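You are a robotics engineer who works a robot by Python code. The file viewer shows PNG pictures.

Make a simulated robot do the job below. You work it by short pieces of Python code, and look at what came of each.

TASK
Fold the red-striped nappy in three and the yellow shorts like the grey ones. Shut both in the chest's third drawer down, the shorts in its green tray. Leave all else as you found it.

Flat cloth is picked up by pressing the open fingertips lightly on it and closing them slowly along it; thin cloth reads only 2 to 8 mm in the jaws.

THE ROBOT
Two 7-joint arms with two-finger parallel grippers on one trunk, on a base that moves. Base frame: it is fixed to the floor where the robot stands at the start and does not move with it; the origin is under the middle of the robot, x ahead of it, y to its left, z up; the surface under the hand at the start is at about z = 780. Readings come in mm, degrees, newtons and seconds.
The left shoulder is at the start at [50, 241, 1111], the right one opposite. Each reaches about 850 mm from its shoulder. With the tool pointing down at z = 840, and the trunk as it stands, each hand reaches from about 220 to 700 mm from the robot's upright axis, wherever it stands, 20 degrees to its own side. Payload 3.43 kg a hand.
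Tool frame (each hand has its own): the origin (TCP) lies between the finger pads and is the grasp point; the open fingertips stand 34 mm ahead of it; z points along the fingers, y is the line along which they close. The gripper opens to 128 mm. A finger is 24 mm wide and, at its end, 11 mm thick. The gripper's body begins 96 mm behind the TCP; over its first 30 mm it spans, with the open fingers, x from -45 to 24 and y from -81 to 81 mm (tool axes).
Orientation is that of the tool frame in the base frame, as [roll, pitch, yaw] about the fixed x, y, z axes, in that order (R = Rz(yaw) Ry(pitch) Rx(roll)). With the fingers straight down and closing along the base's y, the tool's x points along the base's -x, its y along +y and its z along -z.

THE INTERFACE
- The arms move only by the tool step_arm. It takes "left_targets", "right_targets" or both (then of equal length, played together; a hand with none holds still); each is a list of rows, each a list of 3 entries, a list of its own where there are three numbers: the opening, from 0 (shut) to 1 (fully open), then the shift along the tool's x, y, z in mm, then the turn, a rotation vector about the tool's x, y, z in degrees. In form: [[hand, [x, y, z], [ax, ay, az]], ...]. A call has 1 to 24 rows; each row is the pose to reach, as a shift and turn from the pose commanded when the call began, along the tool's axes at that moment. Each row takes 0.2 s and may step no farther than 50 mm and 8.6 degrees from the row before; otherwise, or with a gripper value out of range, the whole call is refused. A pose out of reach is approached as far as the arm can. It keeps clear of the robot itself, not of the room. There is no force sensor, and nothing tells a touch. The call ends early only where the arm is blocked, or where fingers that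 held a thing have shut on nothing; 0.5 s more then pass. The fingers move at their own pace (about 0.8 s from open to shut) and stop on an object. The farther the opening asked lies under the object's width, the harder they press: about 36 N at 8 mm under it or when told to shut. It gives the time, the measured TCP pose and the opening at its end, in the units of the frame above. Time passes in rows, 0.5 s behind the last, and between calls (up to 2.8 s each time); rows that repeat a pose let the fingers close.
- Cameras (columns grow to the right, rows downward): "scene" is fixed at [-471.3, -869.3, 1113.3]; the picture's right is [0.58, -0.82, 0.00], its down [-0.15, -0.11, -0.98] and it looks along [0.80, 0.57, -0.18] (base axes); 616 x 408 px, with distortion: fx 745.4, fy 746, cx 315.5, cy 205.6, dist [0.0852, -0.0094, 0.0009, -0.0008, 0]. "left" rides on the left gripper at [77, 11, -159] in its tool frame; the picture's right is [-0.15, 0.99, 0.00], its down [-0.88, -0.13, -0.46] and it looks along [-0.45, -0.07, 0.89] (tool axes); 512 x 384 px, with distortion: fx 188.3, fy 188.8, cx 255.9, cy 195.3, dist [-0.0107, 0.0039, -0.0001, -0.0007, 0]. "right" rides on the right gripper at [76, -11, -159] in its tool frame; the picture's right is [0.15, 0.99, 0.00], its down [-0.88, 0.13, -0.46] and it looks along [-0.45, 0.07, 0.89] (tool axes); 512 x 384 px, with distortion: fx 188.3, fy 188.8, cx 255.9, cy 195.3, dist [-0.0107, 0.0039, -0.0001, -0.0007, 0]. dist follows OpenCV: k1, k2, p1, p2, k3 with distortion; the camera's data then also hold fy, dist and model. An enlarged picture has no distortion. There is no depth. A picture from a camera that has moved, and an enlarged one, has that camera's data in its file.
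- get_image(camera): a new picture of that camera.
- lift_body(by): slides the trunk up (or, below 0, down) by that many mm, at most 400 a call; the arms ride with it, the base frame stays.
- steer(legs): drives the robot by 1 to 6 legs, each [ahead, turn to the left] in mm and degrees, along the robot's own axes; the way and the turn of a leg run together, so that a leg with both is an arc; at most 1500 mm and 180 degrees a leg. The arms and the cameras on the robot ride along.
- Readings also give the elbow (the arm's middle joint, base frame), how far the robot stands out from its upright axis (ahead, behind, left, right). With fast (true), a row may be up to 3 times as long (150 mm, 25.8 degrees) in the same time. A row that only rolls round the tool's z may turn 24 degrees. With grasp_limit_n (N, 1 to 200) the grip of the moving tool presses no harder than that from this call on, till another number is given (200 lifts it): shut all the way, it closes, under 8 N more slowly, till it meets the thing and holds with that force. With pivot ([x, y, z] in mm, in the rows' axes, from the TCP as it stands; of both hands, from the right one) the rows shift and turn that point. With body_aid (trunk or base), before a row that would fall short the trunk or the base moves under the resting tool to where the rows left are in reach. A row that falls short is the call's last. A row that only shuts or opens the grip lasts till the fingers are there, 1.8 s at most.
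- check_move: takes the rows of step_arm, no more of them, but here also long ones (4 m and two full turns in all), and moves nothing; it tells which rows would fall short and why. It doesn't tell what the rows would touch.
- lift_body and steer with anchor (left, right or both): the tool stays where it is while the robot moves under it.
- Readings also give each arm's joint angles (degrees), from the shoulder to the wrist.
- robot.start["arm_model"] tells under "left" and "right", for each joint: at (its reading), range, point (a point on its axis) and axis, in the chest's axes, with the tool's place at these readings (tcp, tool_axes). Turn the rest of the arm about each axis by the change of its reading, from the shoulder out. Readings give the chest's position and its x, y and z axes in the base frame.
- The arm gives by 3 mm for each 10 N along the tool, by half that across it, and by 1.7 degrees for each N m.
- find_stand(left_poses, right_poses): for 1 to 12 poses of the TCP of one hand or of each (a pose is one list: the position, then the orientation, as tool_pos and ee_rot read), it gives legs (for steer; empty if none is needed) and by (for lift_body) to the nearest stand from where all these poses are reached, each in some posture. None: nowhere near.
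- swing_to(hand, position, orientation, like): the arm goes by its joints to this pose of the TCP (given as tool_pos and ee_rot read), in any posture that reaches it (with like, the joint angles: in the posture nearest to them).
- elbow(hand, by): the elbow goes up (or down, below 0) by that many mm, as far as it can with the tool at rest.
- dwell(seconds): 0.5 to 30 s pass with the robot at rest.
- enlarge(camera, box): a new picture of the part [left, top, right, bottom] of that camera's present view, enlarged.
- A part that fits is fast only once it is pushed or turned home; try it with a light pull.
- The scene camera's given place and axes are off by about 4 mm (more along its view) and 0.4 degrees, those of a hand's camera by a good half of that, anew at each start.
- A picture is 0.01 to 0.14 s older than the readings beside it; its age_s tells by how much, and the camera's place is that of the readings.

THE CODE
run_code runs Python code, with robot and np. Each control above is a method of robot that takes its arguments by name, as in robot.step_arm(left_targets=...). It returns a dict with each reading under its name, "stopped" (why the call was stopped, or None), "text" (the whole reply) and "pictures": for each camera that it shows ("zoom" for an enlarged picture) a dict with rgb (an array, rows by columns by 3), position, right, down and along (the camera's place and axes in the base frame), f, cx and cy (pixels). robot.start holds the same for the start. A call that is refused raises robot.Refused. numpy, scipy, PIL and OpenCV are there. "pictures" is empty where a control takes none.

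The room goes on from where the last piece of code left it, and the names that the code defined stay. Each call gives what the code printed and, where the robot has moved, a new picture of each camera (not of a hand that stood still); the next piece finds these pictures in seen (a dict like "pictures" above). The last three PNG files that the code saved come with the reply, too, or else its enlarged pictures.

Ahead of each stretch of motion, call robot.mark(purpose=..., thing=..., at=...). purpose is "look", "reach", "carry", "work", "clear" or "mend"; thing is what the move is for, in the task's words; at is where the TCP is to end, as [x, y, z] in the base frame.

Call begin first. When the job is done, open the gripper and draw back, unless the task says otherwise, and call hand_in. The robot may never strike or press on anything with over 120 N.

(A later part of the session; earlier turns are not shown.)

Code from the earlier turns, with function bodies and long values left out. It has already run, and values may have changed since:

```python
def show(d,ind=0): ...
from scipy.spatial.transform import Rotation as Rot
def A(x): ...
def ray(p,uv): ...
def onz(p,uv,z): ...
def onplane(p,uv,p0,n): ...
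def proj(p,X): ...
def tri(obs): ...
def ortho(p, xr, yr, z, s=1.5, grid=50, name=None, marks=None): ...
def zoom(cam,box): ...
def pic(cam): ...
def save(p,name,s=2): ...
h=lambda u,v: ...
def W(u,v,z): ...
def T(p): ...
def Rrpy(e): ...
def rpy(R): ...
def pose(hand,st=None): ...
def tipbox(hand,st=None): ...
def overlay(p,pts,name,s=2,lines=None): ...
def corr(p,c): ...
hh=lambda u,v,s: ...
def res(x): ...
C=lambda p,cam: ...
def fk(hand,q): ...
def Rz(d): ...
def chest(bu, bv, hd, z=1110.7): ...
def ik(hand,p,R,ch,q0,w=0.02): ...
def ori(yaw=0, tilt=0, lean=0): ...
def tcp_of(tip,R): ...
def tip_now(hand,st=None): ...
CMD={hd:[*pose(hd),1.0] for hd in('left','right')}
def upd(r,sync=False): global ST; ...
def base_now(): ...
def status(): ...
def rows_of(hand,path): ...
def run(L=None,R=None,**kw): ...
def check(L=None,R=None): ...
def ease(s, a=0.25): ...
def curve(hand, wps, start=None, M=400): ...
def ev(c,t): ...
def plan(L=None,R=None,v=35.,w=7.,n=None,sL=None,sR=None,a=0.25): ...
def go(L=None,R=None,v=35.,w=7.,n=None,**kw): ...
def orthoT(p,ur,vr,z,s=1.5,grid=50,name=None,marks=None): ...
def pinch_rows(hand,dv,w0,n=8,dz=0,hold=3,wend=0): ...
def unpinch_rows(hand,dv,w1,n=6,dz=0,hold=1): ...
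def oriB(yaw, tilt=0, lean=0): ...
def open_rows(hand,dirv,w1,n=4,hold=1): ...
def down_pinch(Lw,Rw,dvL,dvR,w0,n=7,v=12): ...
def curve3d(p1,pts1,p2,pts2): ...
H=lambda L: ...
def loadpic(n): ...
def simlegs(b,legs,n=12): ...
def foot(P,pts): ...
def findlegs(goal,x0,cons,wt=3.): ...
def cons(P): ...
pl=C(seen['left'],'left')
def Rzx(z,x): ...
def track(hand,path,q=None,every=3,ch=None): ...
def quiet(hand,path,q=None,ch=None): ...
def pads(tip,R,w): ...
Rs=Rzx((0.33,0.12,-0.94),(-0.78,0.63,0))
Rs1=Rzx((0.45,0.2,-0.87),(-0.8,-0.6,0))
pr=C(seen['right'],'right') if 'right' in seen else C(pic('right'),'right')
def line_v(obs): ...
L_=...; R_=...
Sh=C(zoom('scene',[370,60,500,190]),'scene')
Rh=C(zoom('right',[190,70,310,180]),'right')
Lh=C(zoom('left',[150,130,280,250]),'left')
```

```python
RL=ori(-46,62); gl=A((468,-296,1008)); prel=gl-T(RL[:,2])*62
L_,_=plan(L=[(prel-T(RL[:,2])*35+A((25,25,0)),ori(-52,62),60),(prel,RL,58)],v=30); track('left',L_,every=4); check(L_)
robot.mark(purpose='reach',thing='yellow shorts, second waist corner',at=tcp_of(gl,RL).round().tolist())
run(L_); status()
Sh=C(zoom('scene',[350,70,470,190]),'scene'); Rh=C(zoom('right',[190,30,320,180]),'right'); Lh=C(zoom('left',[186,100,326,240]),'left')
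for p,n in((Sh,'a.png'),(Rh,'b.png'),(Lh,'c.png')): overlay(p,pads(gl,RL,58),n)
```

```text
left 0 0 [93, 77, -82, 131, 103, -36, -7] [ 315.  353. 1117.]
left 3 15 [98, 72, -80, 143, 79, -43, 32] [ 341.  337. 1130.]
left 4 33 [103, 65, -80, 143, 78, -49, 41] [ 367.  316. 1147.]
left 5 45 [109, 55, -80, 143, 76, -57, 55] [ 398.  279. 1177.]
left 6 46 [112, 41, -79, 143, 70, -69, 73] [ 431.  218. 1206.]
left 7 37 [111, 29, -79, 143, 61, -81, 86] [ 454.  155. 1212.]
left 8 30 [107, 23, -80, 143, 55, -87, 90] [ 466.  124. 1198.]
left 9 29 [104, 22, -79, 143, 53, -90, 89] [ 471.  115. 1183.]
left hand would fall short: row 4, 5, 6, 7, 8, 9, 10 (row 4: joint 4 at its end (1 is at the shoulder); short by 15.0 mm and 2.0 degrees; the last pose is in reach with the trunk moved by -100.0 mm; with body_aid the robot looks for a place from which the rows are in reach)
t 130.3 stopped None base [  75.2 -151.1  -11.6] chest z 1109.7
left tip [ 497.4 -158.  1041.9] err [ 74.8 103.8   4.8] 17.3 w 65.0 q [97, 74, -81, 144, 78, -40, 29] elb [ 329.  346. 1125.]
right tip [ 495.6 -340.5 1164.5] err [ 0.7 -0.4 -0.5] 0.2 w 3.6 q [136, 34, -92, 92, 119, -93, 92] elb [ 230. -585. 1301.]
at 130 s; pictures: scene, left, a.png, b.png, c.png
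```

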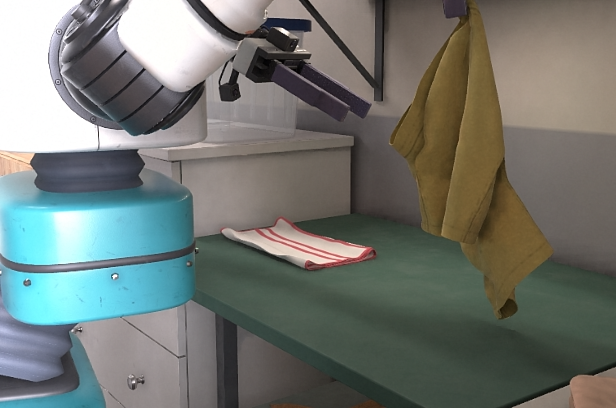

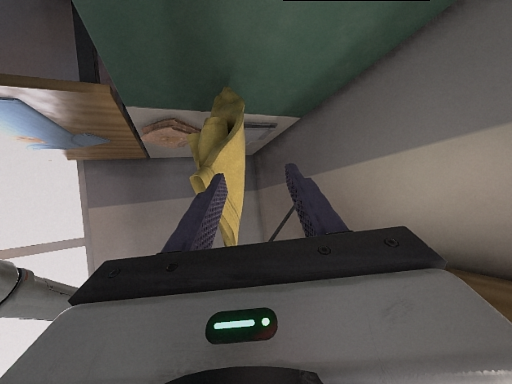

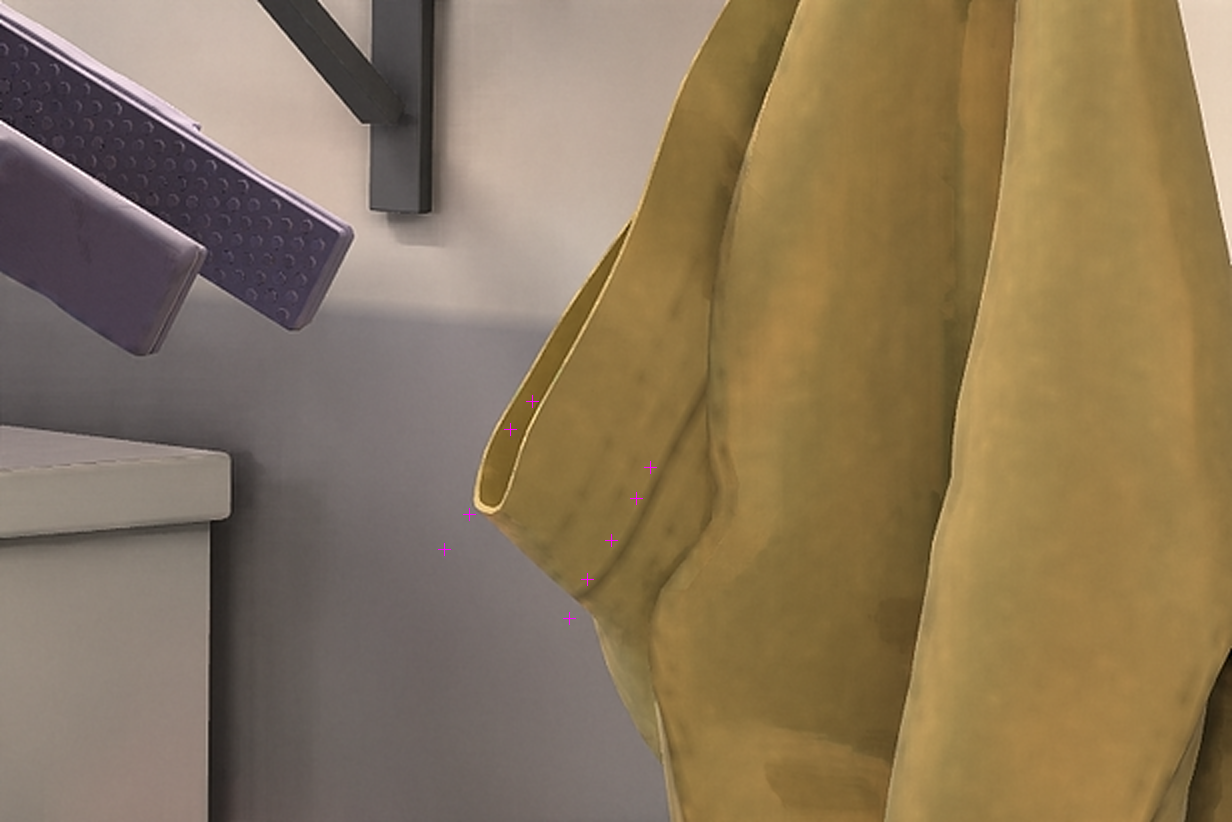

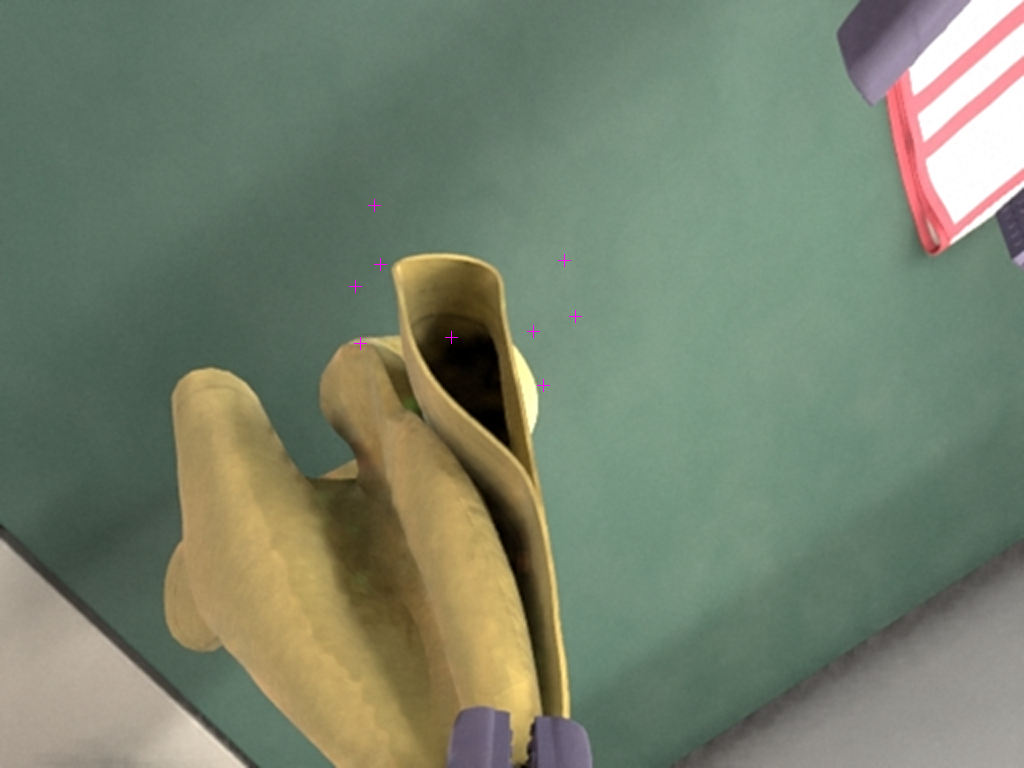

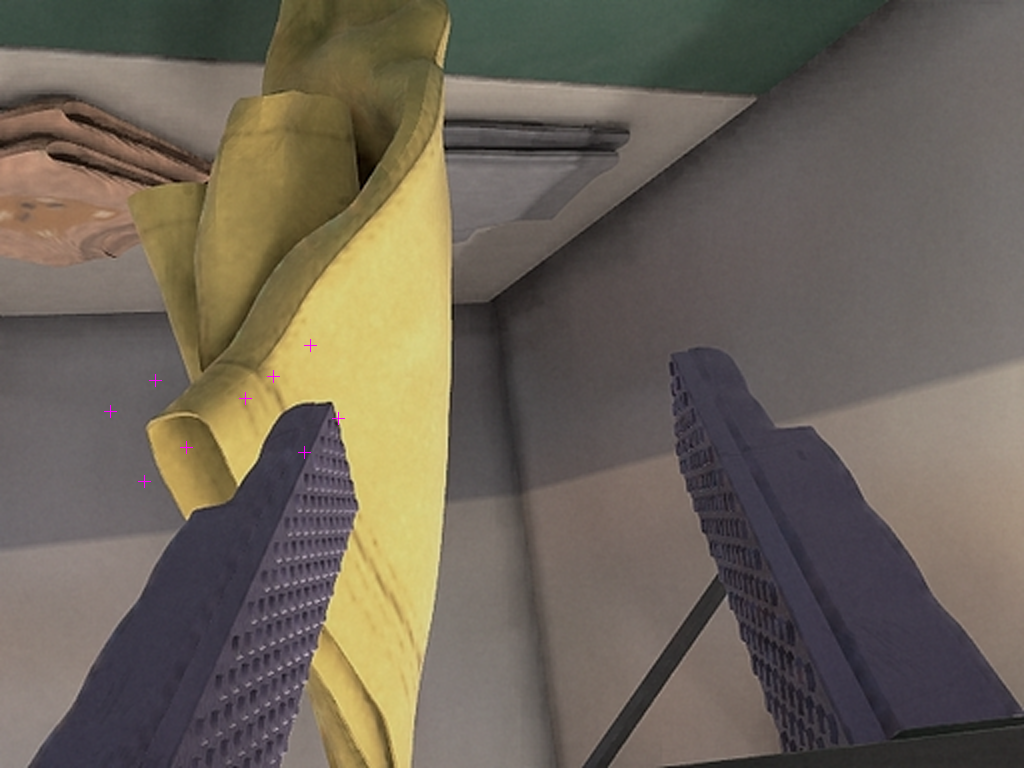

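```python
def check(L=None,R=None):
    a={}
    sub=lambda P:[P[i] for i in sorted(set(np.linspace(0,len(P)-1,min(24,len(P))).round().astype(int)))]
    if L is not None: a['left_targets']=rows_of('left',sub(L))
    if R is not None: a['right_targets']=rows_of('right',sub(R))
    t=robot.check_move(**a)['text']; print(t); return t.startswith('every row is in reach')
def crun(L=None,R=None,**kw):
    if not check(L,R): raise RuntimeError('not in reach')
    return run(L,R,**kw)
CMD['left'][0],CMD['left'][1]=pose('left'); CMD['left'][2]=65/128
r=robot.steer(legs=[[-65,9]],anchor='both'); upd(r,True); status()
L_,_=plan(L=[(prel-T(RL[:,2])*30+A((20,20,0)),ori(-52,62),60),(prel,RL,58)],v=30); track('left',L_,every=4); crun(L_); status()
Sh=C(zoom('scene',[350,70,470,190]),'scene'); Rh=C(zoom('right',[190,30,320,180]),'right'); Lh=C(zoom('left',[186,100,326,240]),'left')
for p,n in((Sh,'a.png'),(Rh,'b.png'),(Lh,'c.png')): overlay(p,pads(gl,RL,58),n)
```

```text
t 132.8 stopped None base [  10.4 -138.8   -2.1] chest z 1110.6
left tip [ 495.  -157.  1041.5] err [0. 0. 0.] 0.0 w 65.0 q [96, 54, -84, 123, 85, -36, 15] elb [ 272.  331. 1132.]
right tip [ 493.4 -339.2 1165.1] err [0. 0. 0.] 0.0 w 3.6 q [135, 39, -96, 87, 114, -96, 89] elb [ 221. -571. 1288.]
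left 0 0 [96, 54, -84, 124, 82, -36, 19] [ 275.  329. 1133.]
left 4 0 [97, 34, -80, 136, 48, -63, 68] [ 340.  243. 1145.]
left 6 0 [96, 25, -83, 134, 42, -71, 75] [ 360.  199. 1143.]
every row is in reach
t 135.0 stopped None base [  10.3 -138.8   -2.1] chest z 1111.1
left tip [ 429.9 -257.4 1037.5] err [-0.  -0.8  0.3] 0.1 w 58.8 q [97, 25, -84, 134, 42, -70, 76] elb [ 359.  200. 1150.]
right tip [ 493.2 -339.1 1164.7] err [-0.1  0.1 -0.4] 0.1 w 3.6 q [135, 39, -96, 87, 114, -95, 89] elb [ 221. -571. 1289.]
at 135 s; pictures: scene, left, a.png, b.png, c.png
```

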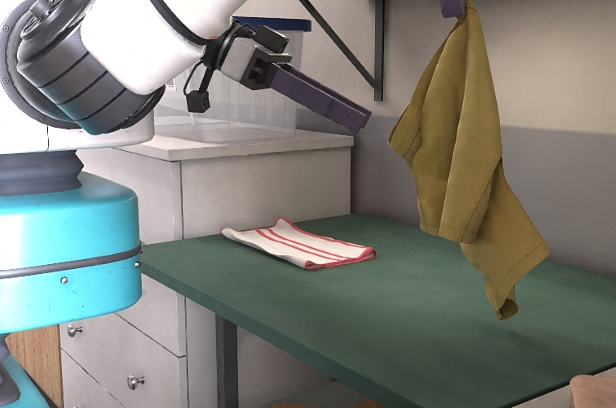

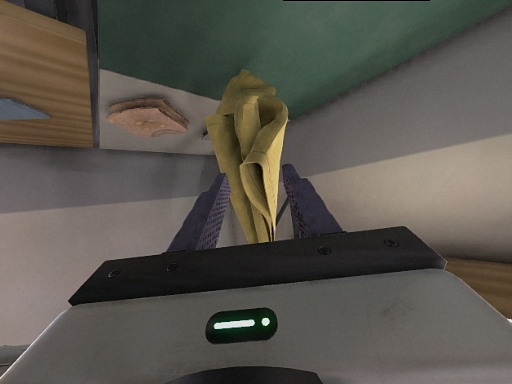

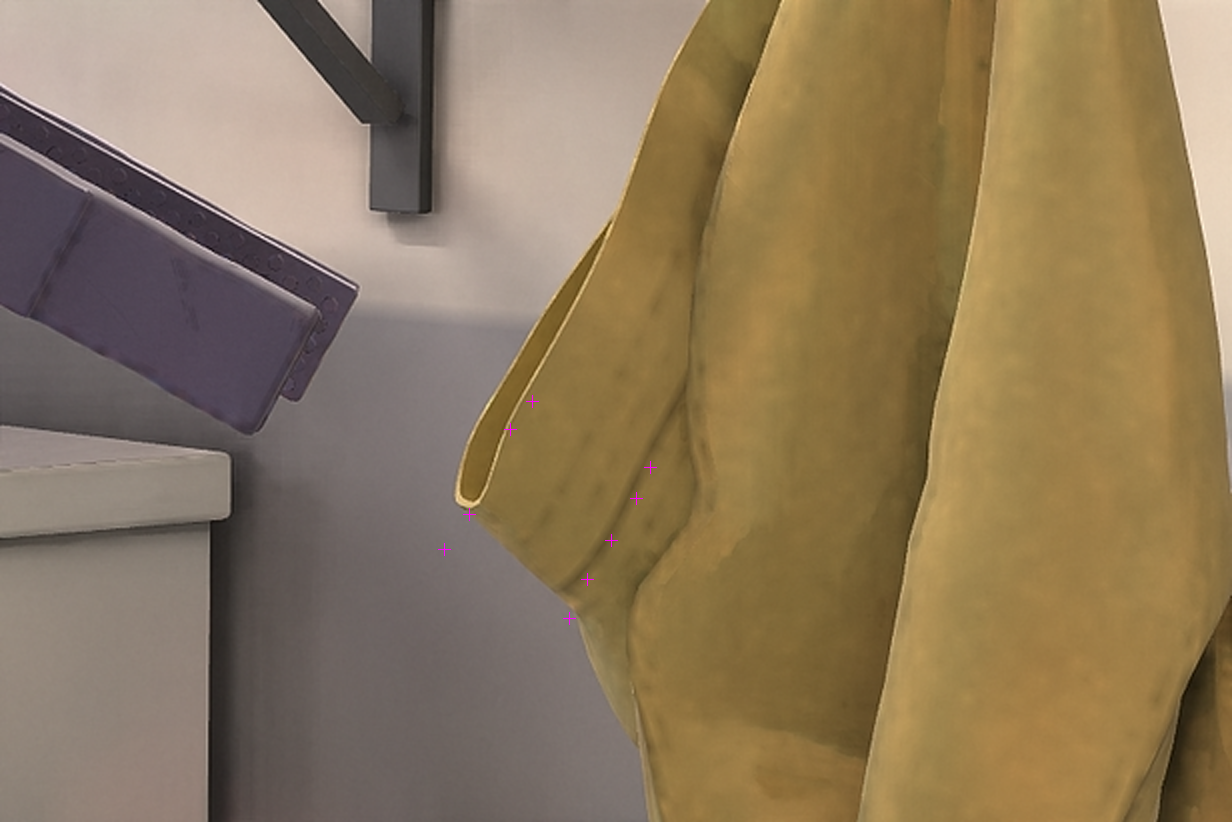

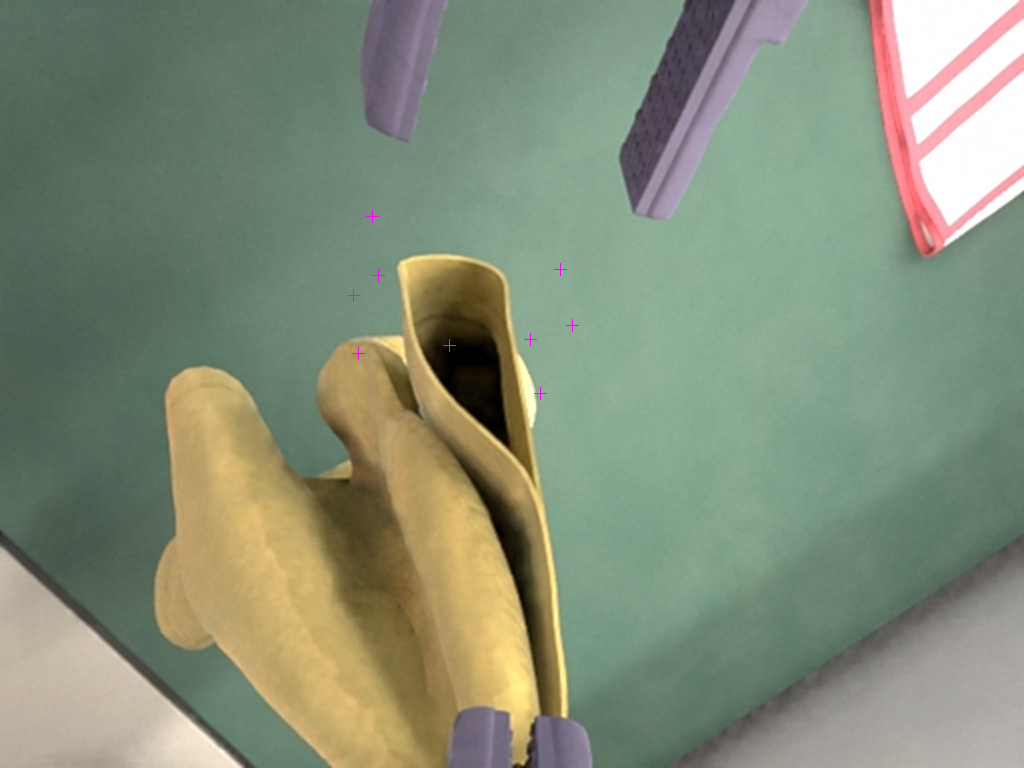

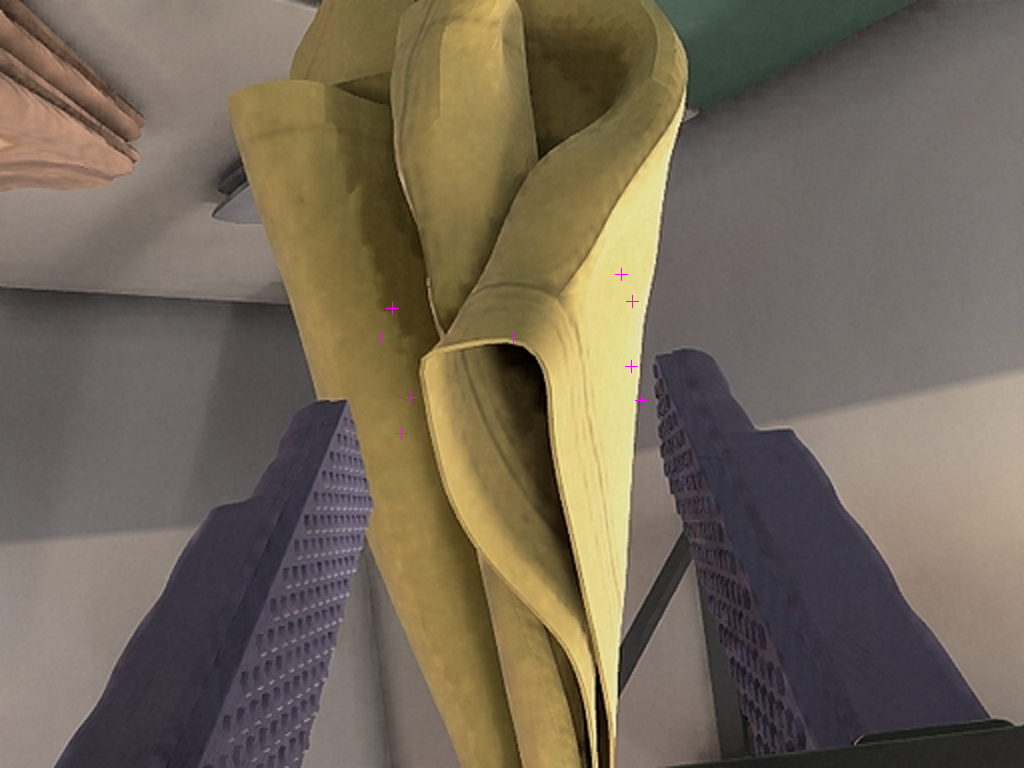

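```python
g2=gl-T(RL[:,2])*4-T(RL[:,1])*2+A((0,0,2))
a,_=plan(L=[(g2,RL,58)],v=22)
sv=list(CMD['left']); CMD['left']=list(a[-1]); a+=pinch_rows('left',(0,0,0),58,n=5); CMD['left']=sv
crun(a); status()
save(zoom('scene',[350,70,470,190]),'a.png'); save(zoom('right',[190,30,320,180]),'b.png')
```

```text
every row is in reach
t 144.5 stopped None base [  10.3 -138.8   -2.1] chest z 1111.1
left tip [ 464.2 -295.2 1011.7] err [ 0.2 -0.3 -0.1] 0.2 w 3.9 q [93, 19, -87, 124, 36, -66, 74] elb [ 369.  169. 1129.]
right tip [ 493.3 -339.1 1164.8] err [-0.   0.1 -0.3] 0.1 w 3.6 q [135, 39, -96, 87, 114, -95, 89] elb [ 221. -571. 1289.]
at 145 s; pictures: scene, left, a.png, b.png
```

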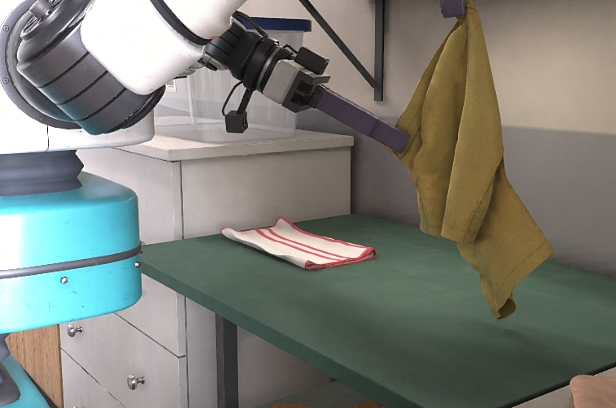

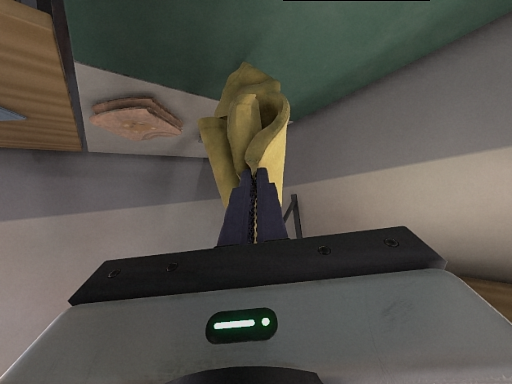

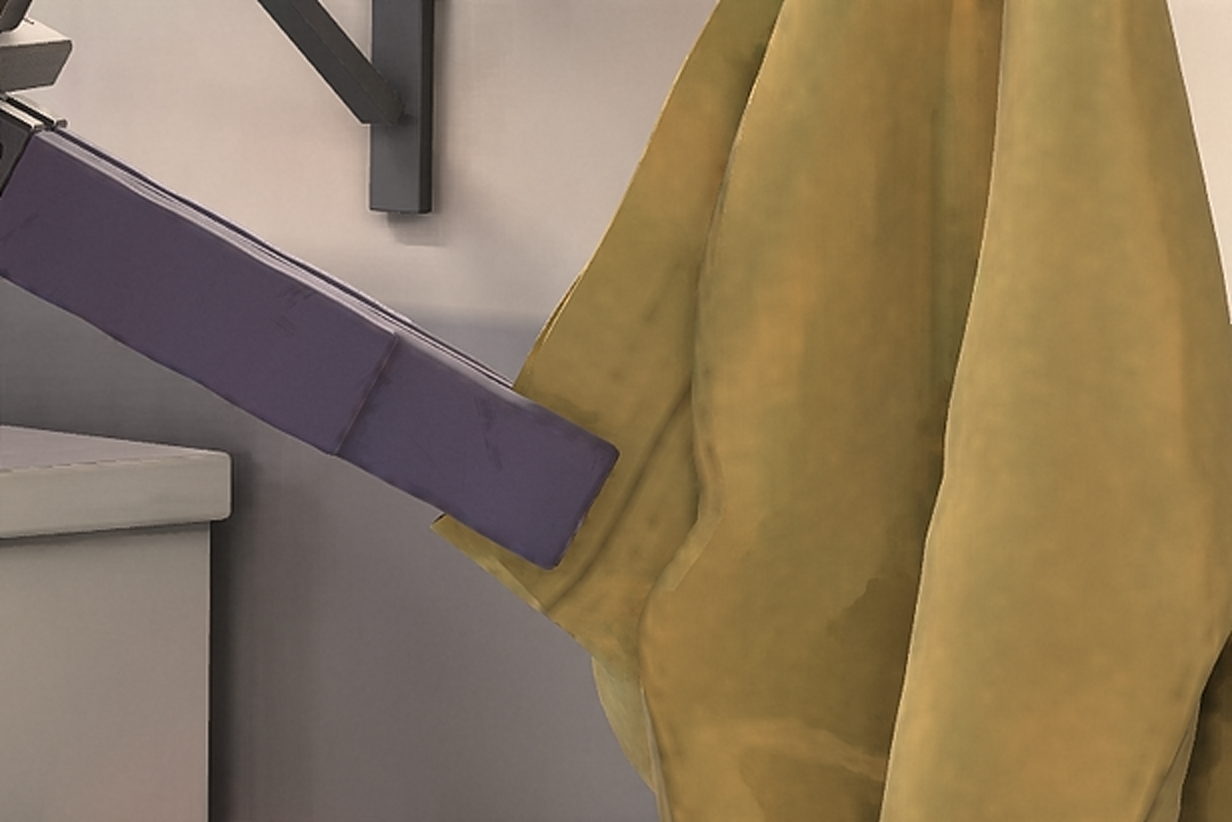

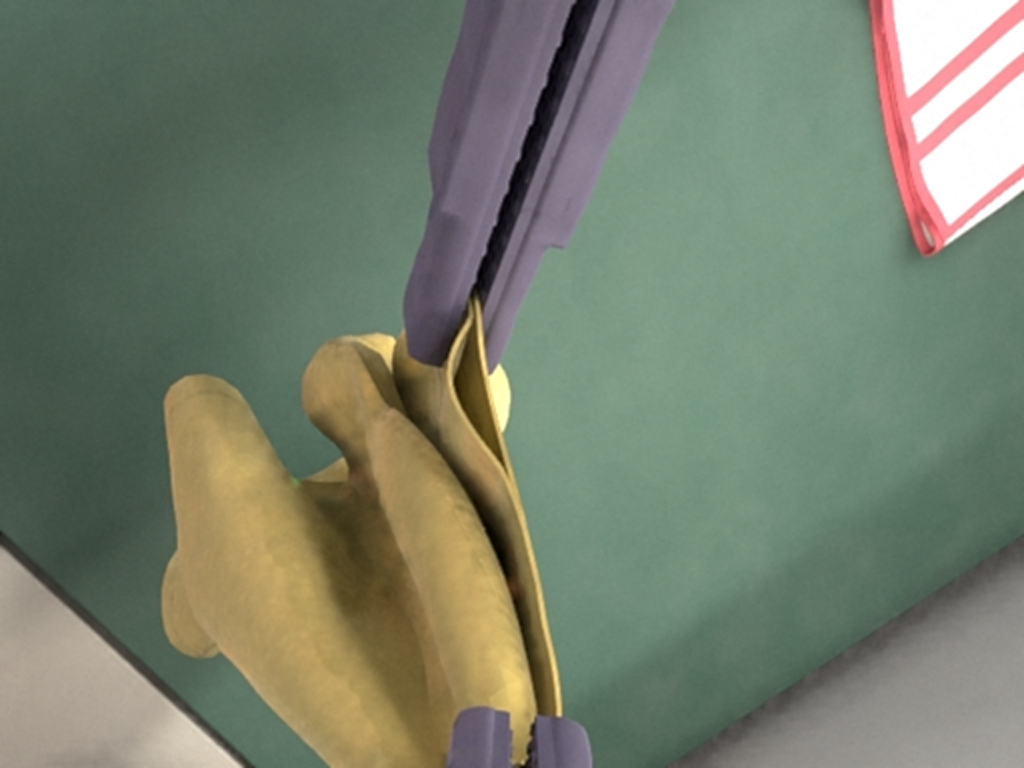

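```python
RLh,RRh=oriB(-90,55,-6),oriB(90,55,-6)
L_,R_=plan(L=[((490,-230,1065),Rot.from_matrix([RL,RLh]).mean().as_matrix(),0),((540,-183,1118),RLh,0)],R=[((505,-362,1145),Rzx((0.55,0.08,-0.83),(-0.85,-0.5,0)),0),((540,-377,1118),RRh,0)],v=30,w=8.4,a=0.15)
print(len(L_),[round(np.linalg.norm((a[0]+a[1][:,2]*25)-(b[0]+b[1][:,2]*25))) for a,b in zip(L_,R_)])
robot.mark(purpose='work',thing='yellow shorts, spread them by the waist',at=tcp_of((540,-183,1118),RLh).round().tolist())
crun(L_,R_); status()
```

```text
20 [168, 166, 163, 161, 158, 157, 156, 156, 157, 158, 160, 163, 166, 170, 175, 179, 185, 190, 193, 194]
every row is in reach
t 148.9 stopped None base [  10.3 -138.8   -2.1] chest z 1110.5
left tip [ 540.  -183.4 1118.2] err [-0.1 -0.4  0.1] 0.3 w 3.9 q [126, 14, -94, 108, 69, -83, 6] elb [ 317.  145. 1289.]
right tip [ 539.7 -377.4 1118.1] err [-0.2 -0.4  0.2] 0.2 w 3.6 q [129, 52, -99, 125, 68, -82, -16] elb [ 200. -623. 1238.]
at 149 s; pictures: scene, right, left
```

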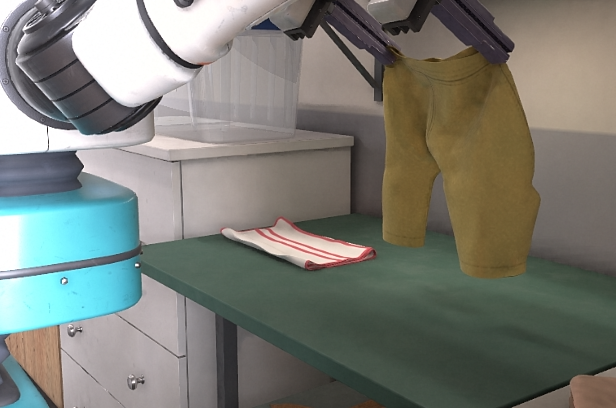

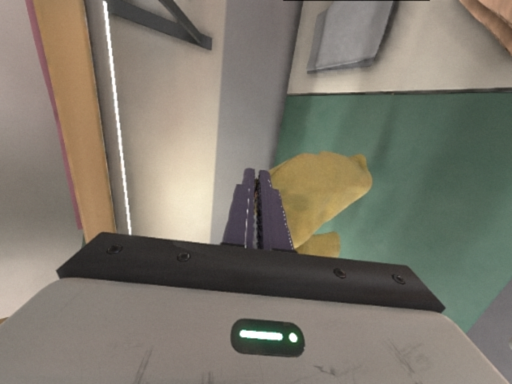

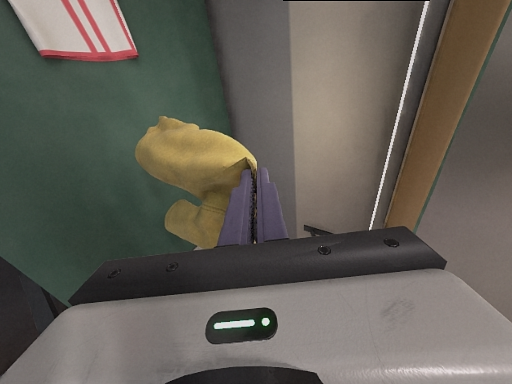

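```python
Sh=C(zoom('scene',[340,20,580,290]),'scene'); overlay(Sh,[W(540,v,z) for v in(-130,-280,-430) for z in(1100,830,780)],'a.png')
save(zoom('scene',[370,25,530,115]),'b.png'); save(zoom('left',[110,100,290,255]),'c.png')
```

```text
at 153 s; pictures: a.png, b.png, c.png
```

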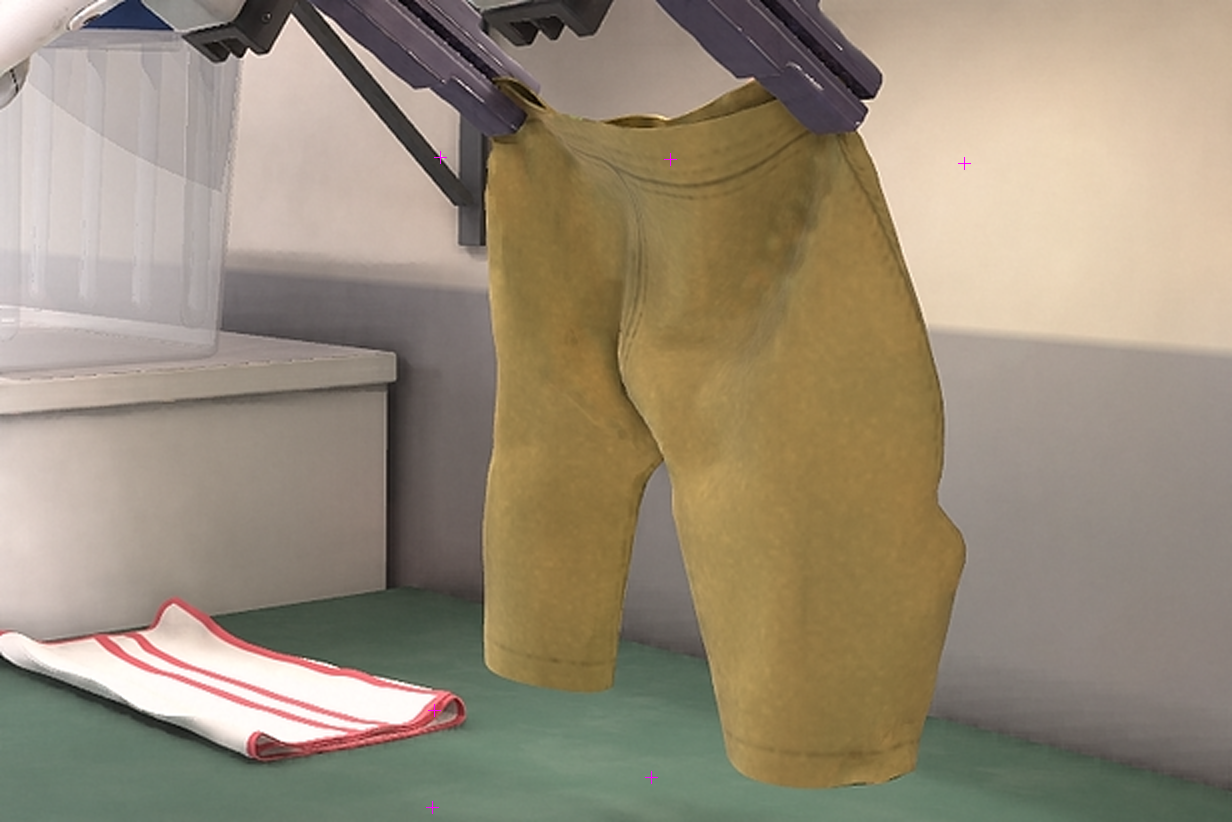

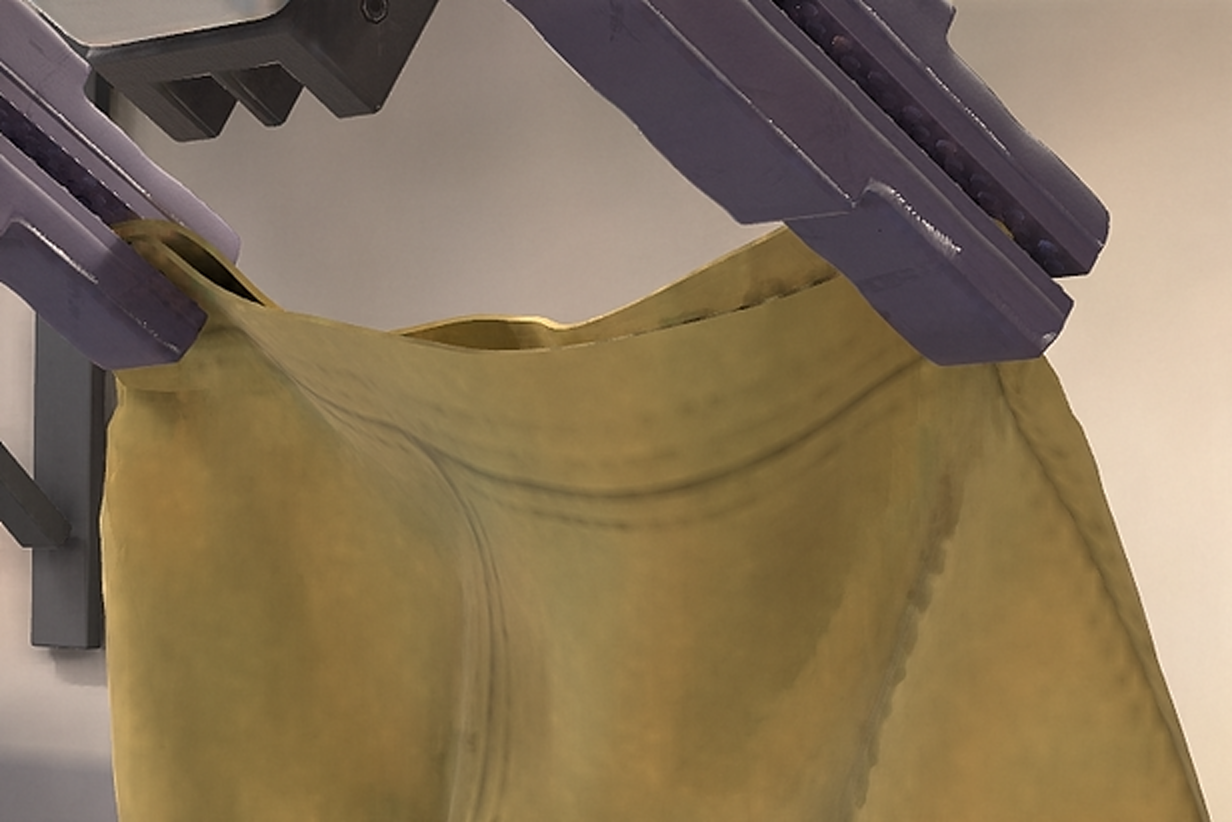

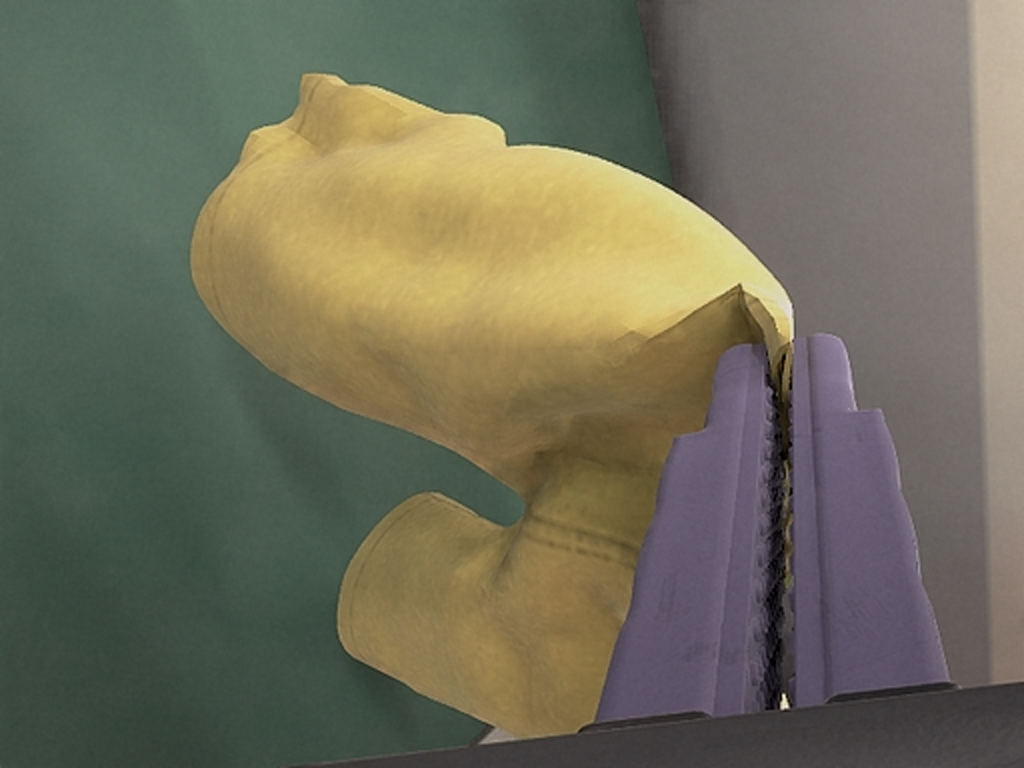

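```python
pts=[(650,1097,64),(738,1080,68),(715,1040,66),(640,950,58),(550,860,48),(480,812,40),(428,797,36)]
sp=[100,102,103,103,103,103,103]
L1,R1=plan(L=[((u,-280+s,z),oriB(-90,t,-6),0) for (u,z,t),s in zip(pts[:2],sp)],R=[((u,-280-s,z),oriB(90,t,-6),0) for (u,z,t),s in zip(pts[:2],sp)],v=26,a=0.4)
L2,R2=plan(L=[((u,-177,z),oriB(-90,t,-6),0) for u,z,t in pts[2:]],R=[((u,-383,z),oriB(90,t,-6),0) for u,z,t in pts[2:]],v=28,sL=L1[-1],sR=R1[-1],a=0.2)
print(len(L1),len(L2))
if not check(L1+L2,R1+R2): raise RuntimeError
robot.mark(purpose='work',thing='yellow shorts, lay them flat',at=tcp_of((428,-177,797),oriB(-90,36,-6)).round().tolist())
run(L1,R1); run(L2,R2); status()
save(zoom('scene',[330,190,616,380]),'a.png')
```

```text
13 19
every row is in reach
t 161.9 stopped None base [  10.3 -138.8   -2.1] chest z 1114.4
left tip [ 427.6 -177.6  796.4] err [-0.4 -0.6 -0.6] 0.1 w 3.9 q [94, 8, -113, 121, 46, -82, 34] elb [ 377.  108. 1126.]
right tip [ 427.6 -383.1  797.4] err [-0.5 -0.   0.3] 0.3 w 3.6 q [95, 54, -122, 140, 32, -78, 8] elb [ 232. -633. 1120.]
at 162 s; pictures: scene, right, left, a.png
```

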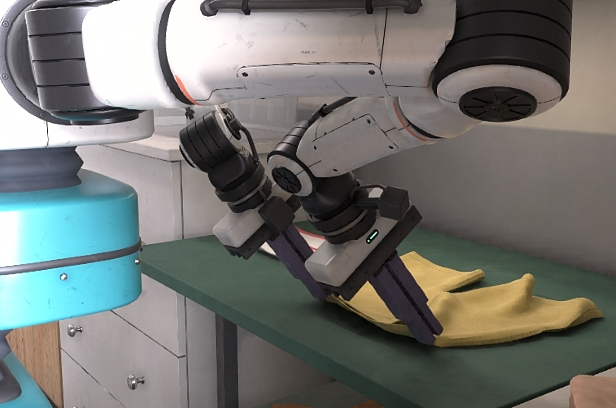

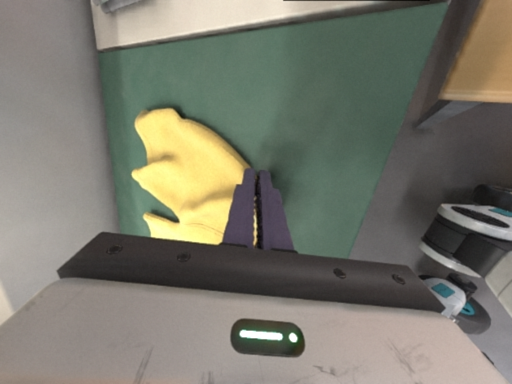

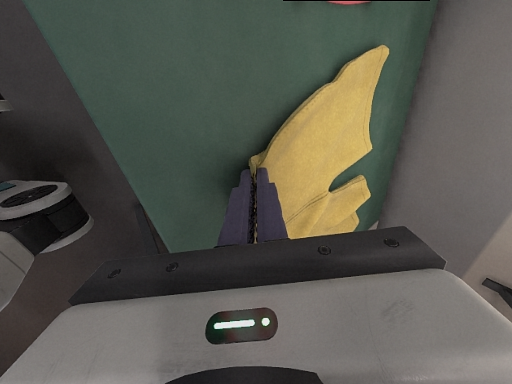

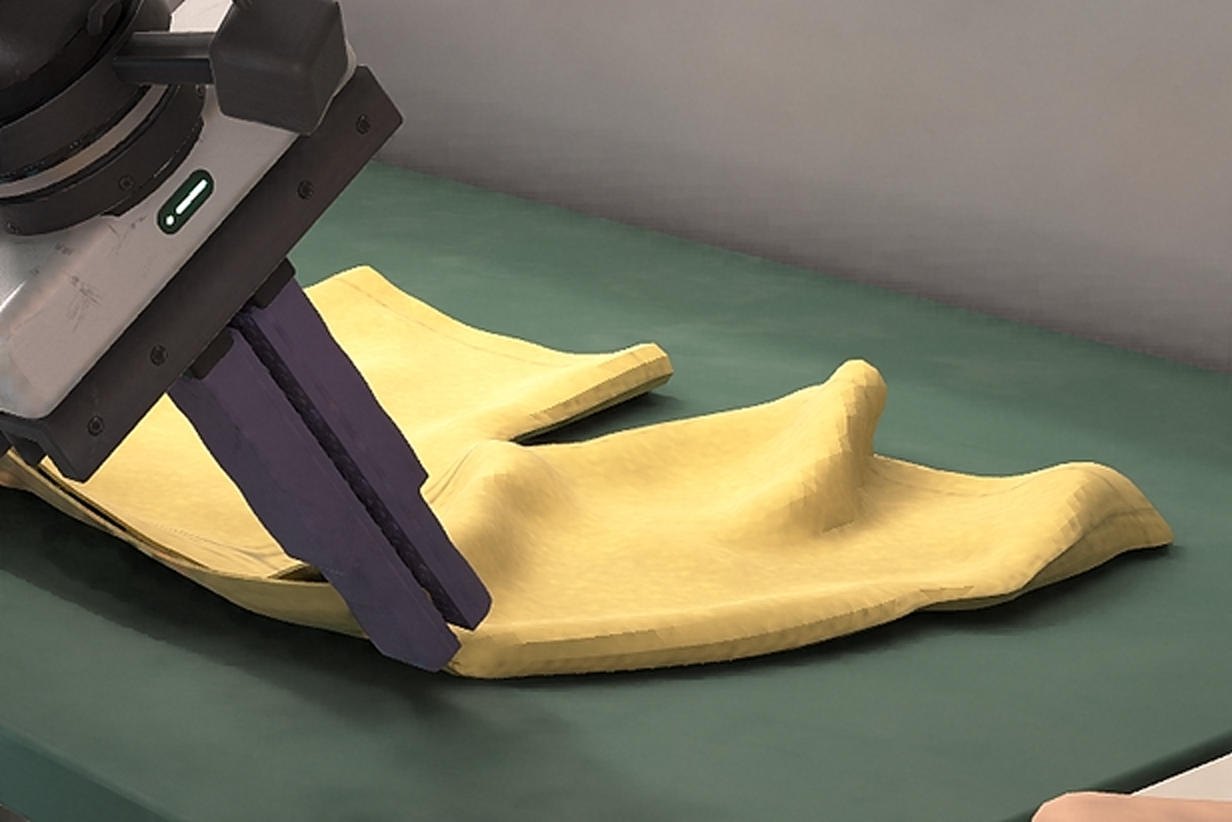

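```python
orthoT(C(zoom('left',[200,20,440,250]),'left'),(380,780),(-520,-40),787,s=2.2,grid=20,name='a.png')
orthoT(C(zoom('right',[100,80,320,250]),'right'),(380,780),(-520,-40),787,s=2.2,grid=20,name='b.png')
```

```text
at 162 s; pictures: a.png, b.png
```

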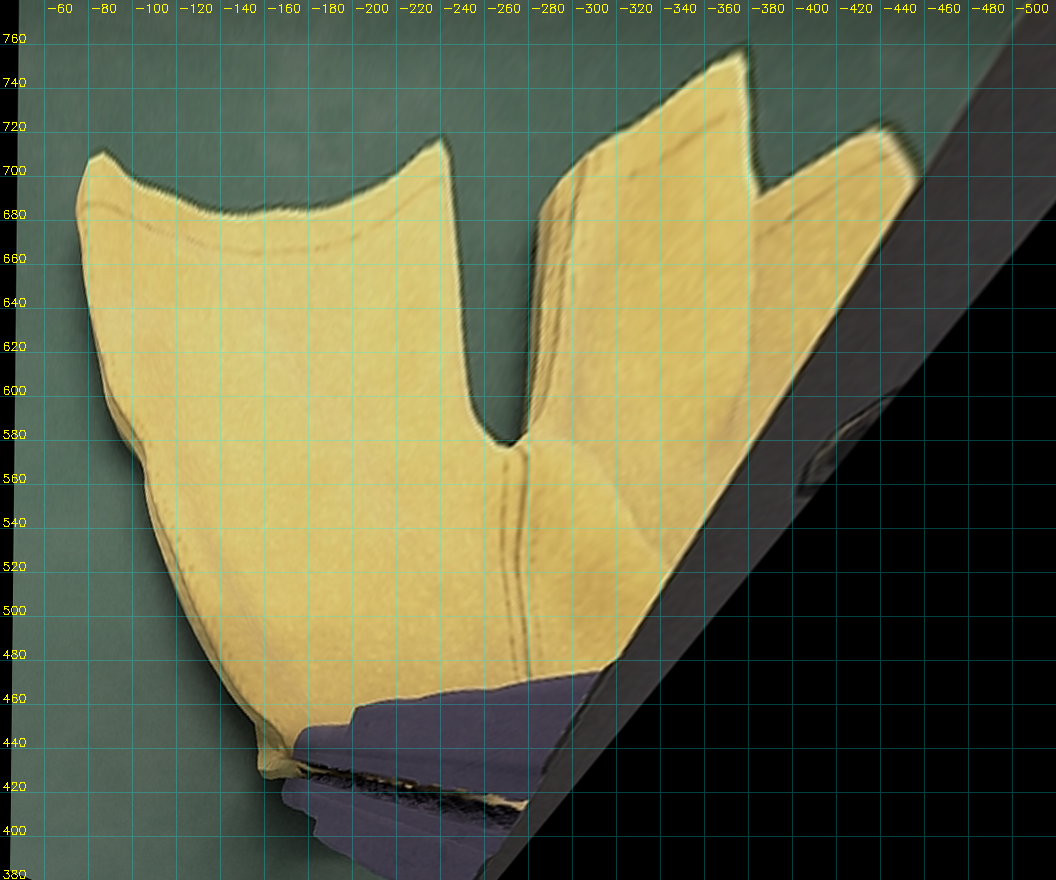

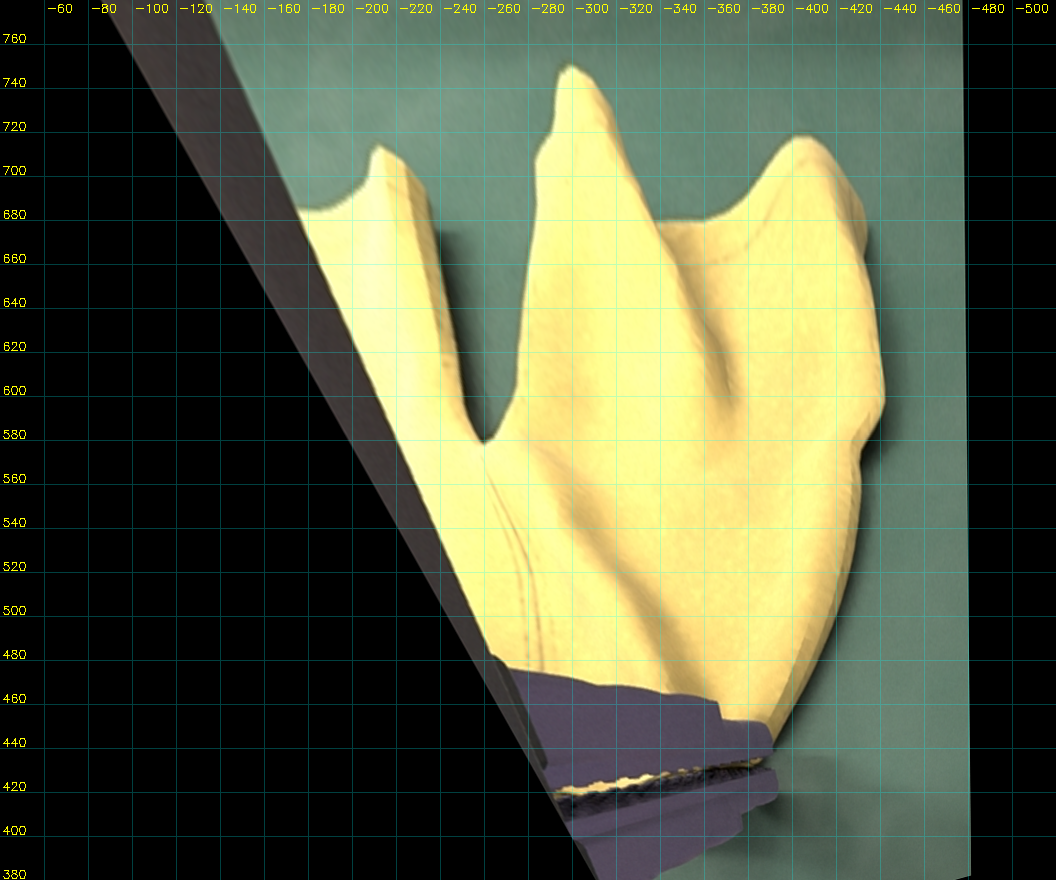

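```python
robot.mark(purpose='clear',thing='yellow shorts, right waist corner',at=tcp_of((640,-340,860),ori(0,20)).round().tolist())
d=T(CMD['right'][1][:,1]); d=d if d[2]>0 else -d
b=open_rows('right',d,26,n=3)
_,b2=plan(R=[((408,-385,835),oriB(90,28,-4),30),((470,-380,880),oriB(55,20),45),((640,-345,860),ori(0,20),54)],v=32,w=8,sR=b[-1])
crun(None,b+b2); status()
Sh=C(zoom('scene',[330,190,616,380]),'scene'); save(Sh,'a.png'); Rh=C(zoom('right',[100,0,440,250]),'right')
orthoT(Rh,(380,780),(-520,-40),787,s=2.2,grid=20,name='b.png')
```

```text
every row is in reach
t 166.6 stopped None base [  10.3 -138.8   -2.1] chest z 1110.4
left tip [ 428.  -177.5  797. ] err [-0.  -0.5  0. ] 0.1 w 3.9 q [94, 8, -113, 121, 47, -82, 34] elb [ 377.  109. 1125.]
right tip [ 640.5 -344.6  860.1] err [0.6 0.5 0.2] 0.2 w 53.3 q [98, 30, -102, 77, 84, -70, 47] elb [ 318. -534. 1144.]
at 167 s; pictures: scene, right, a.png, b.png
```

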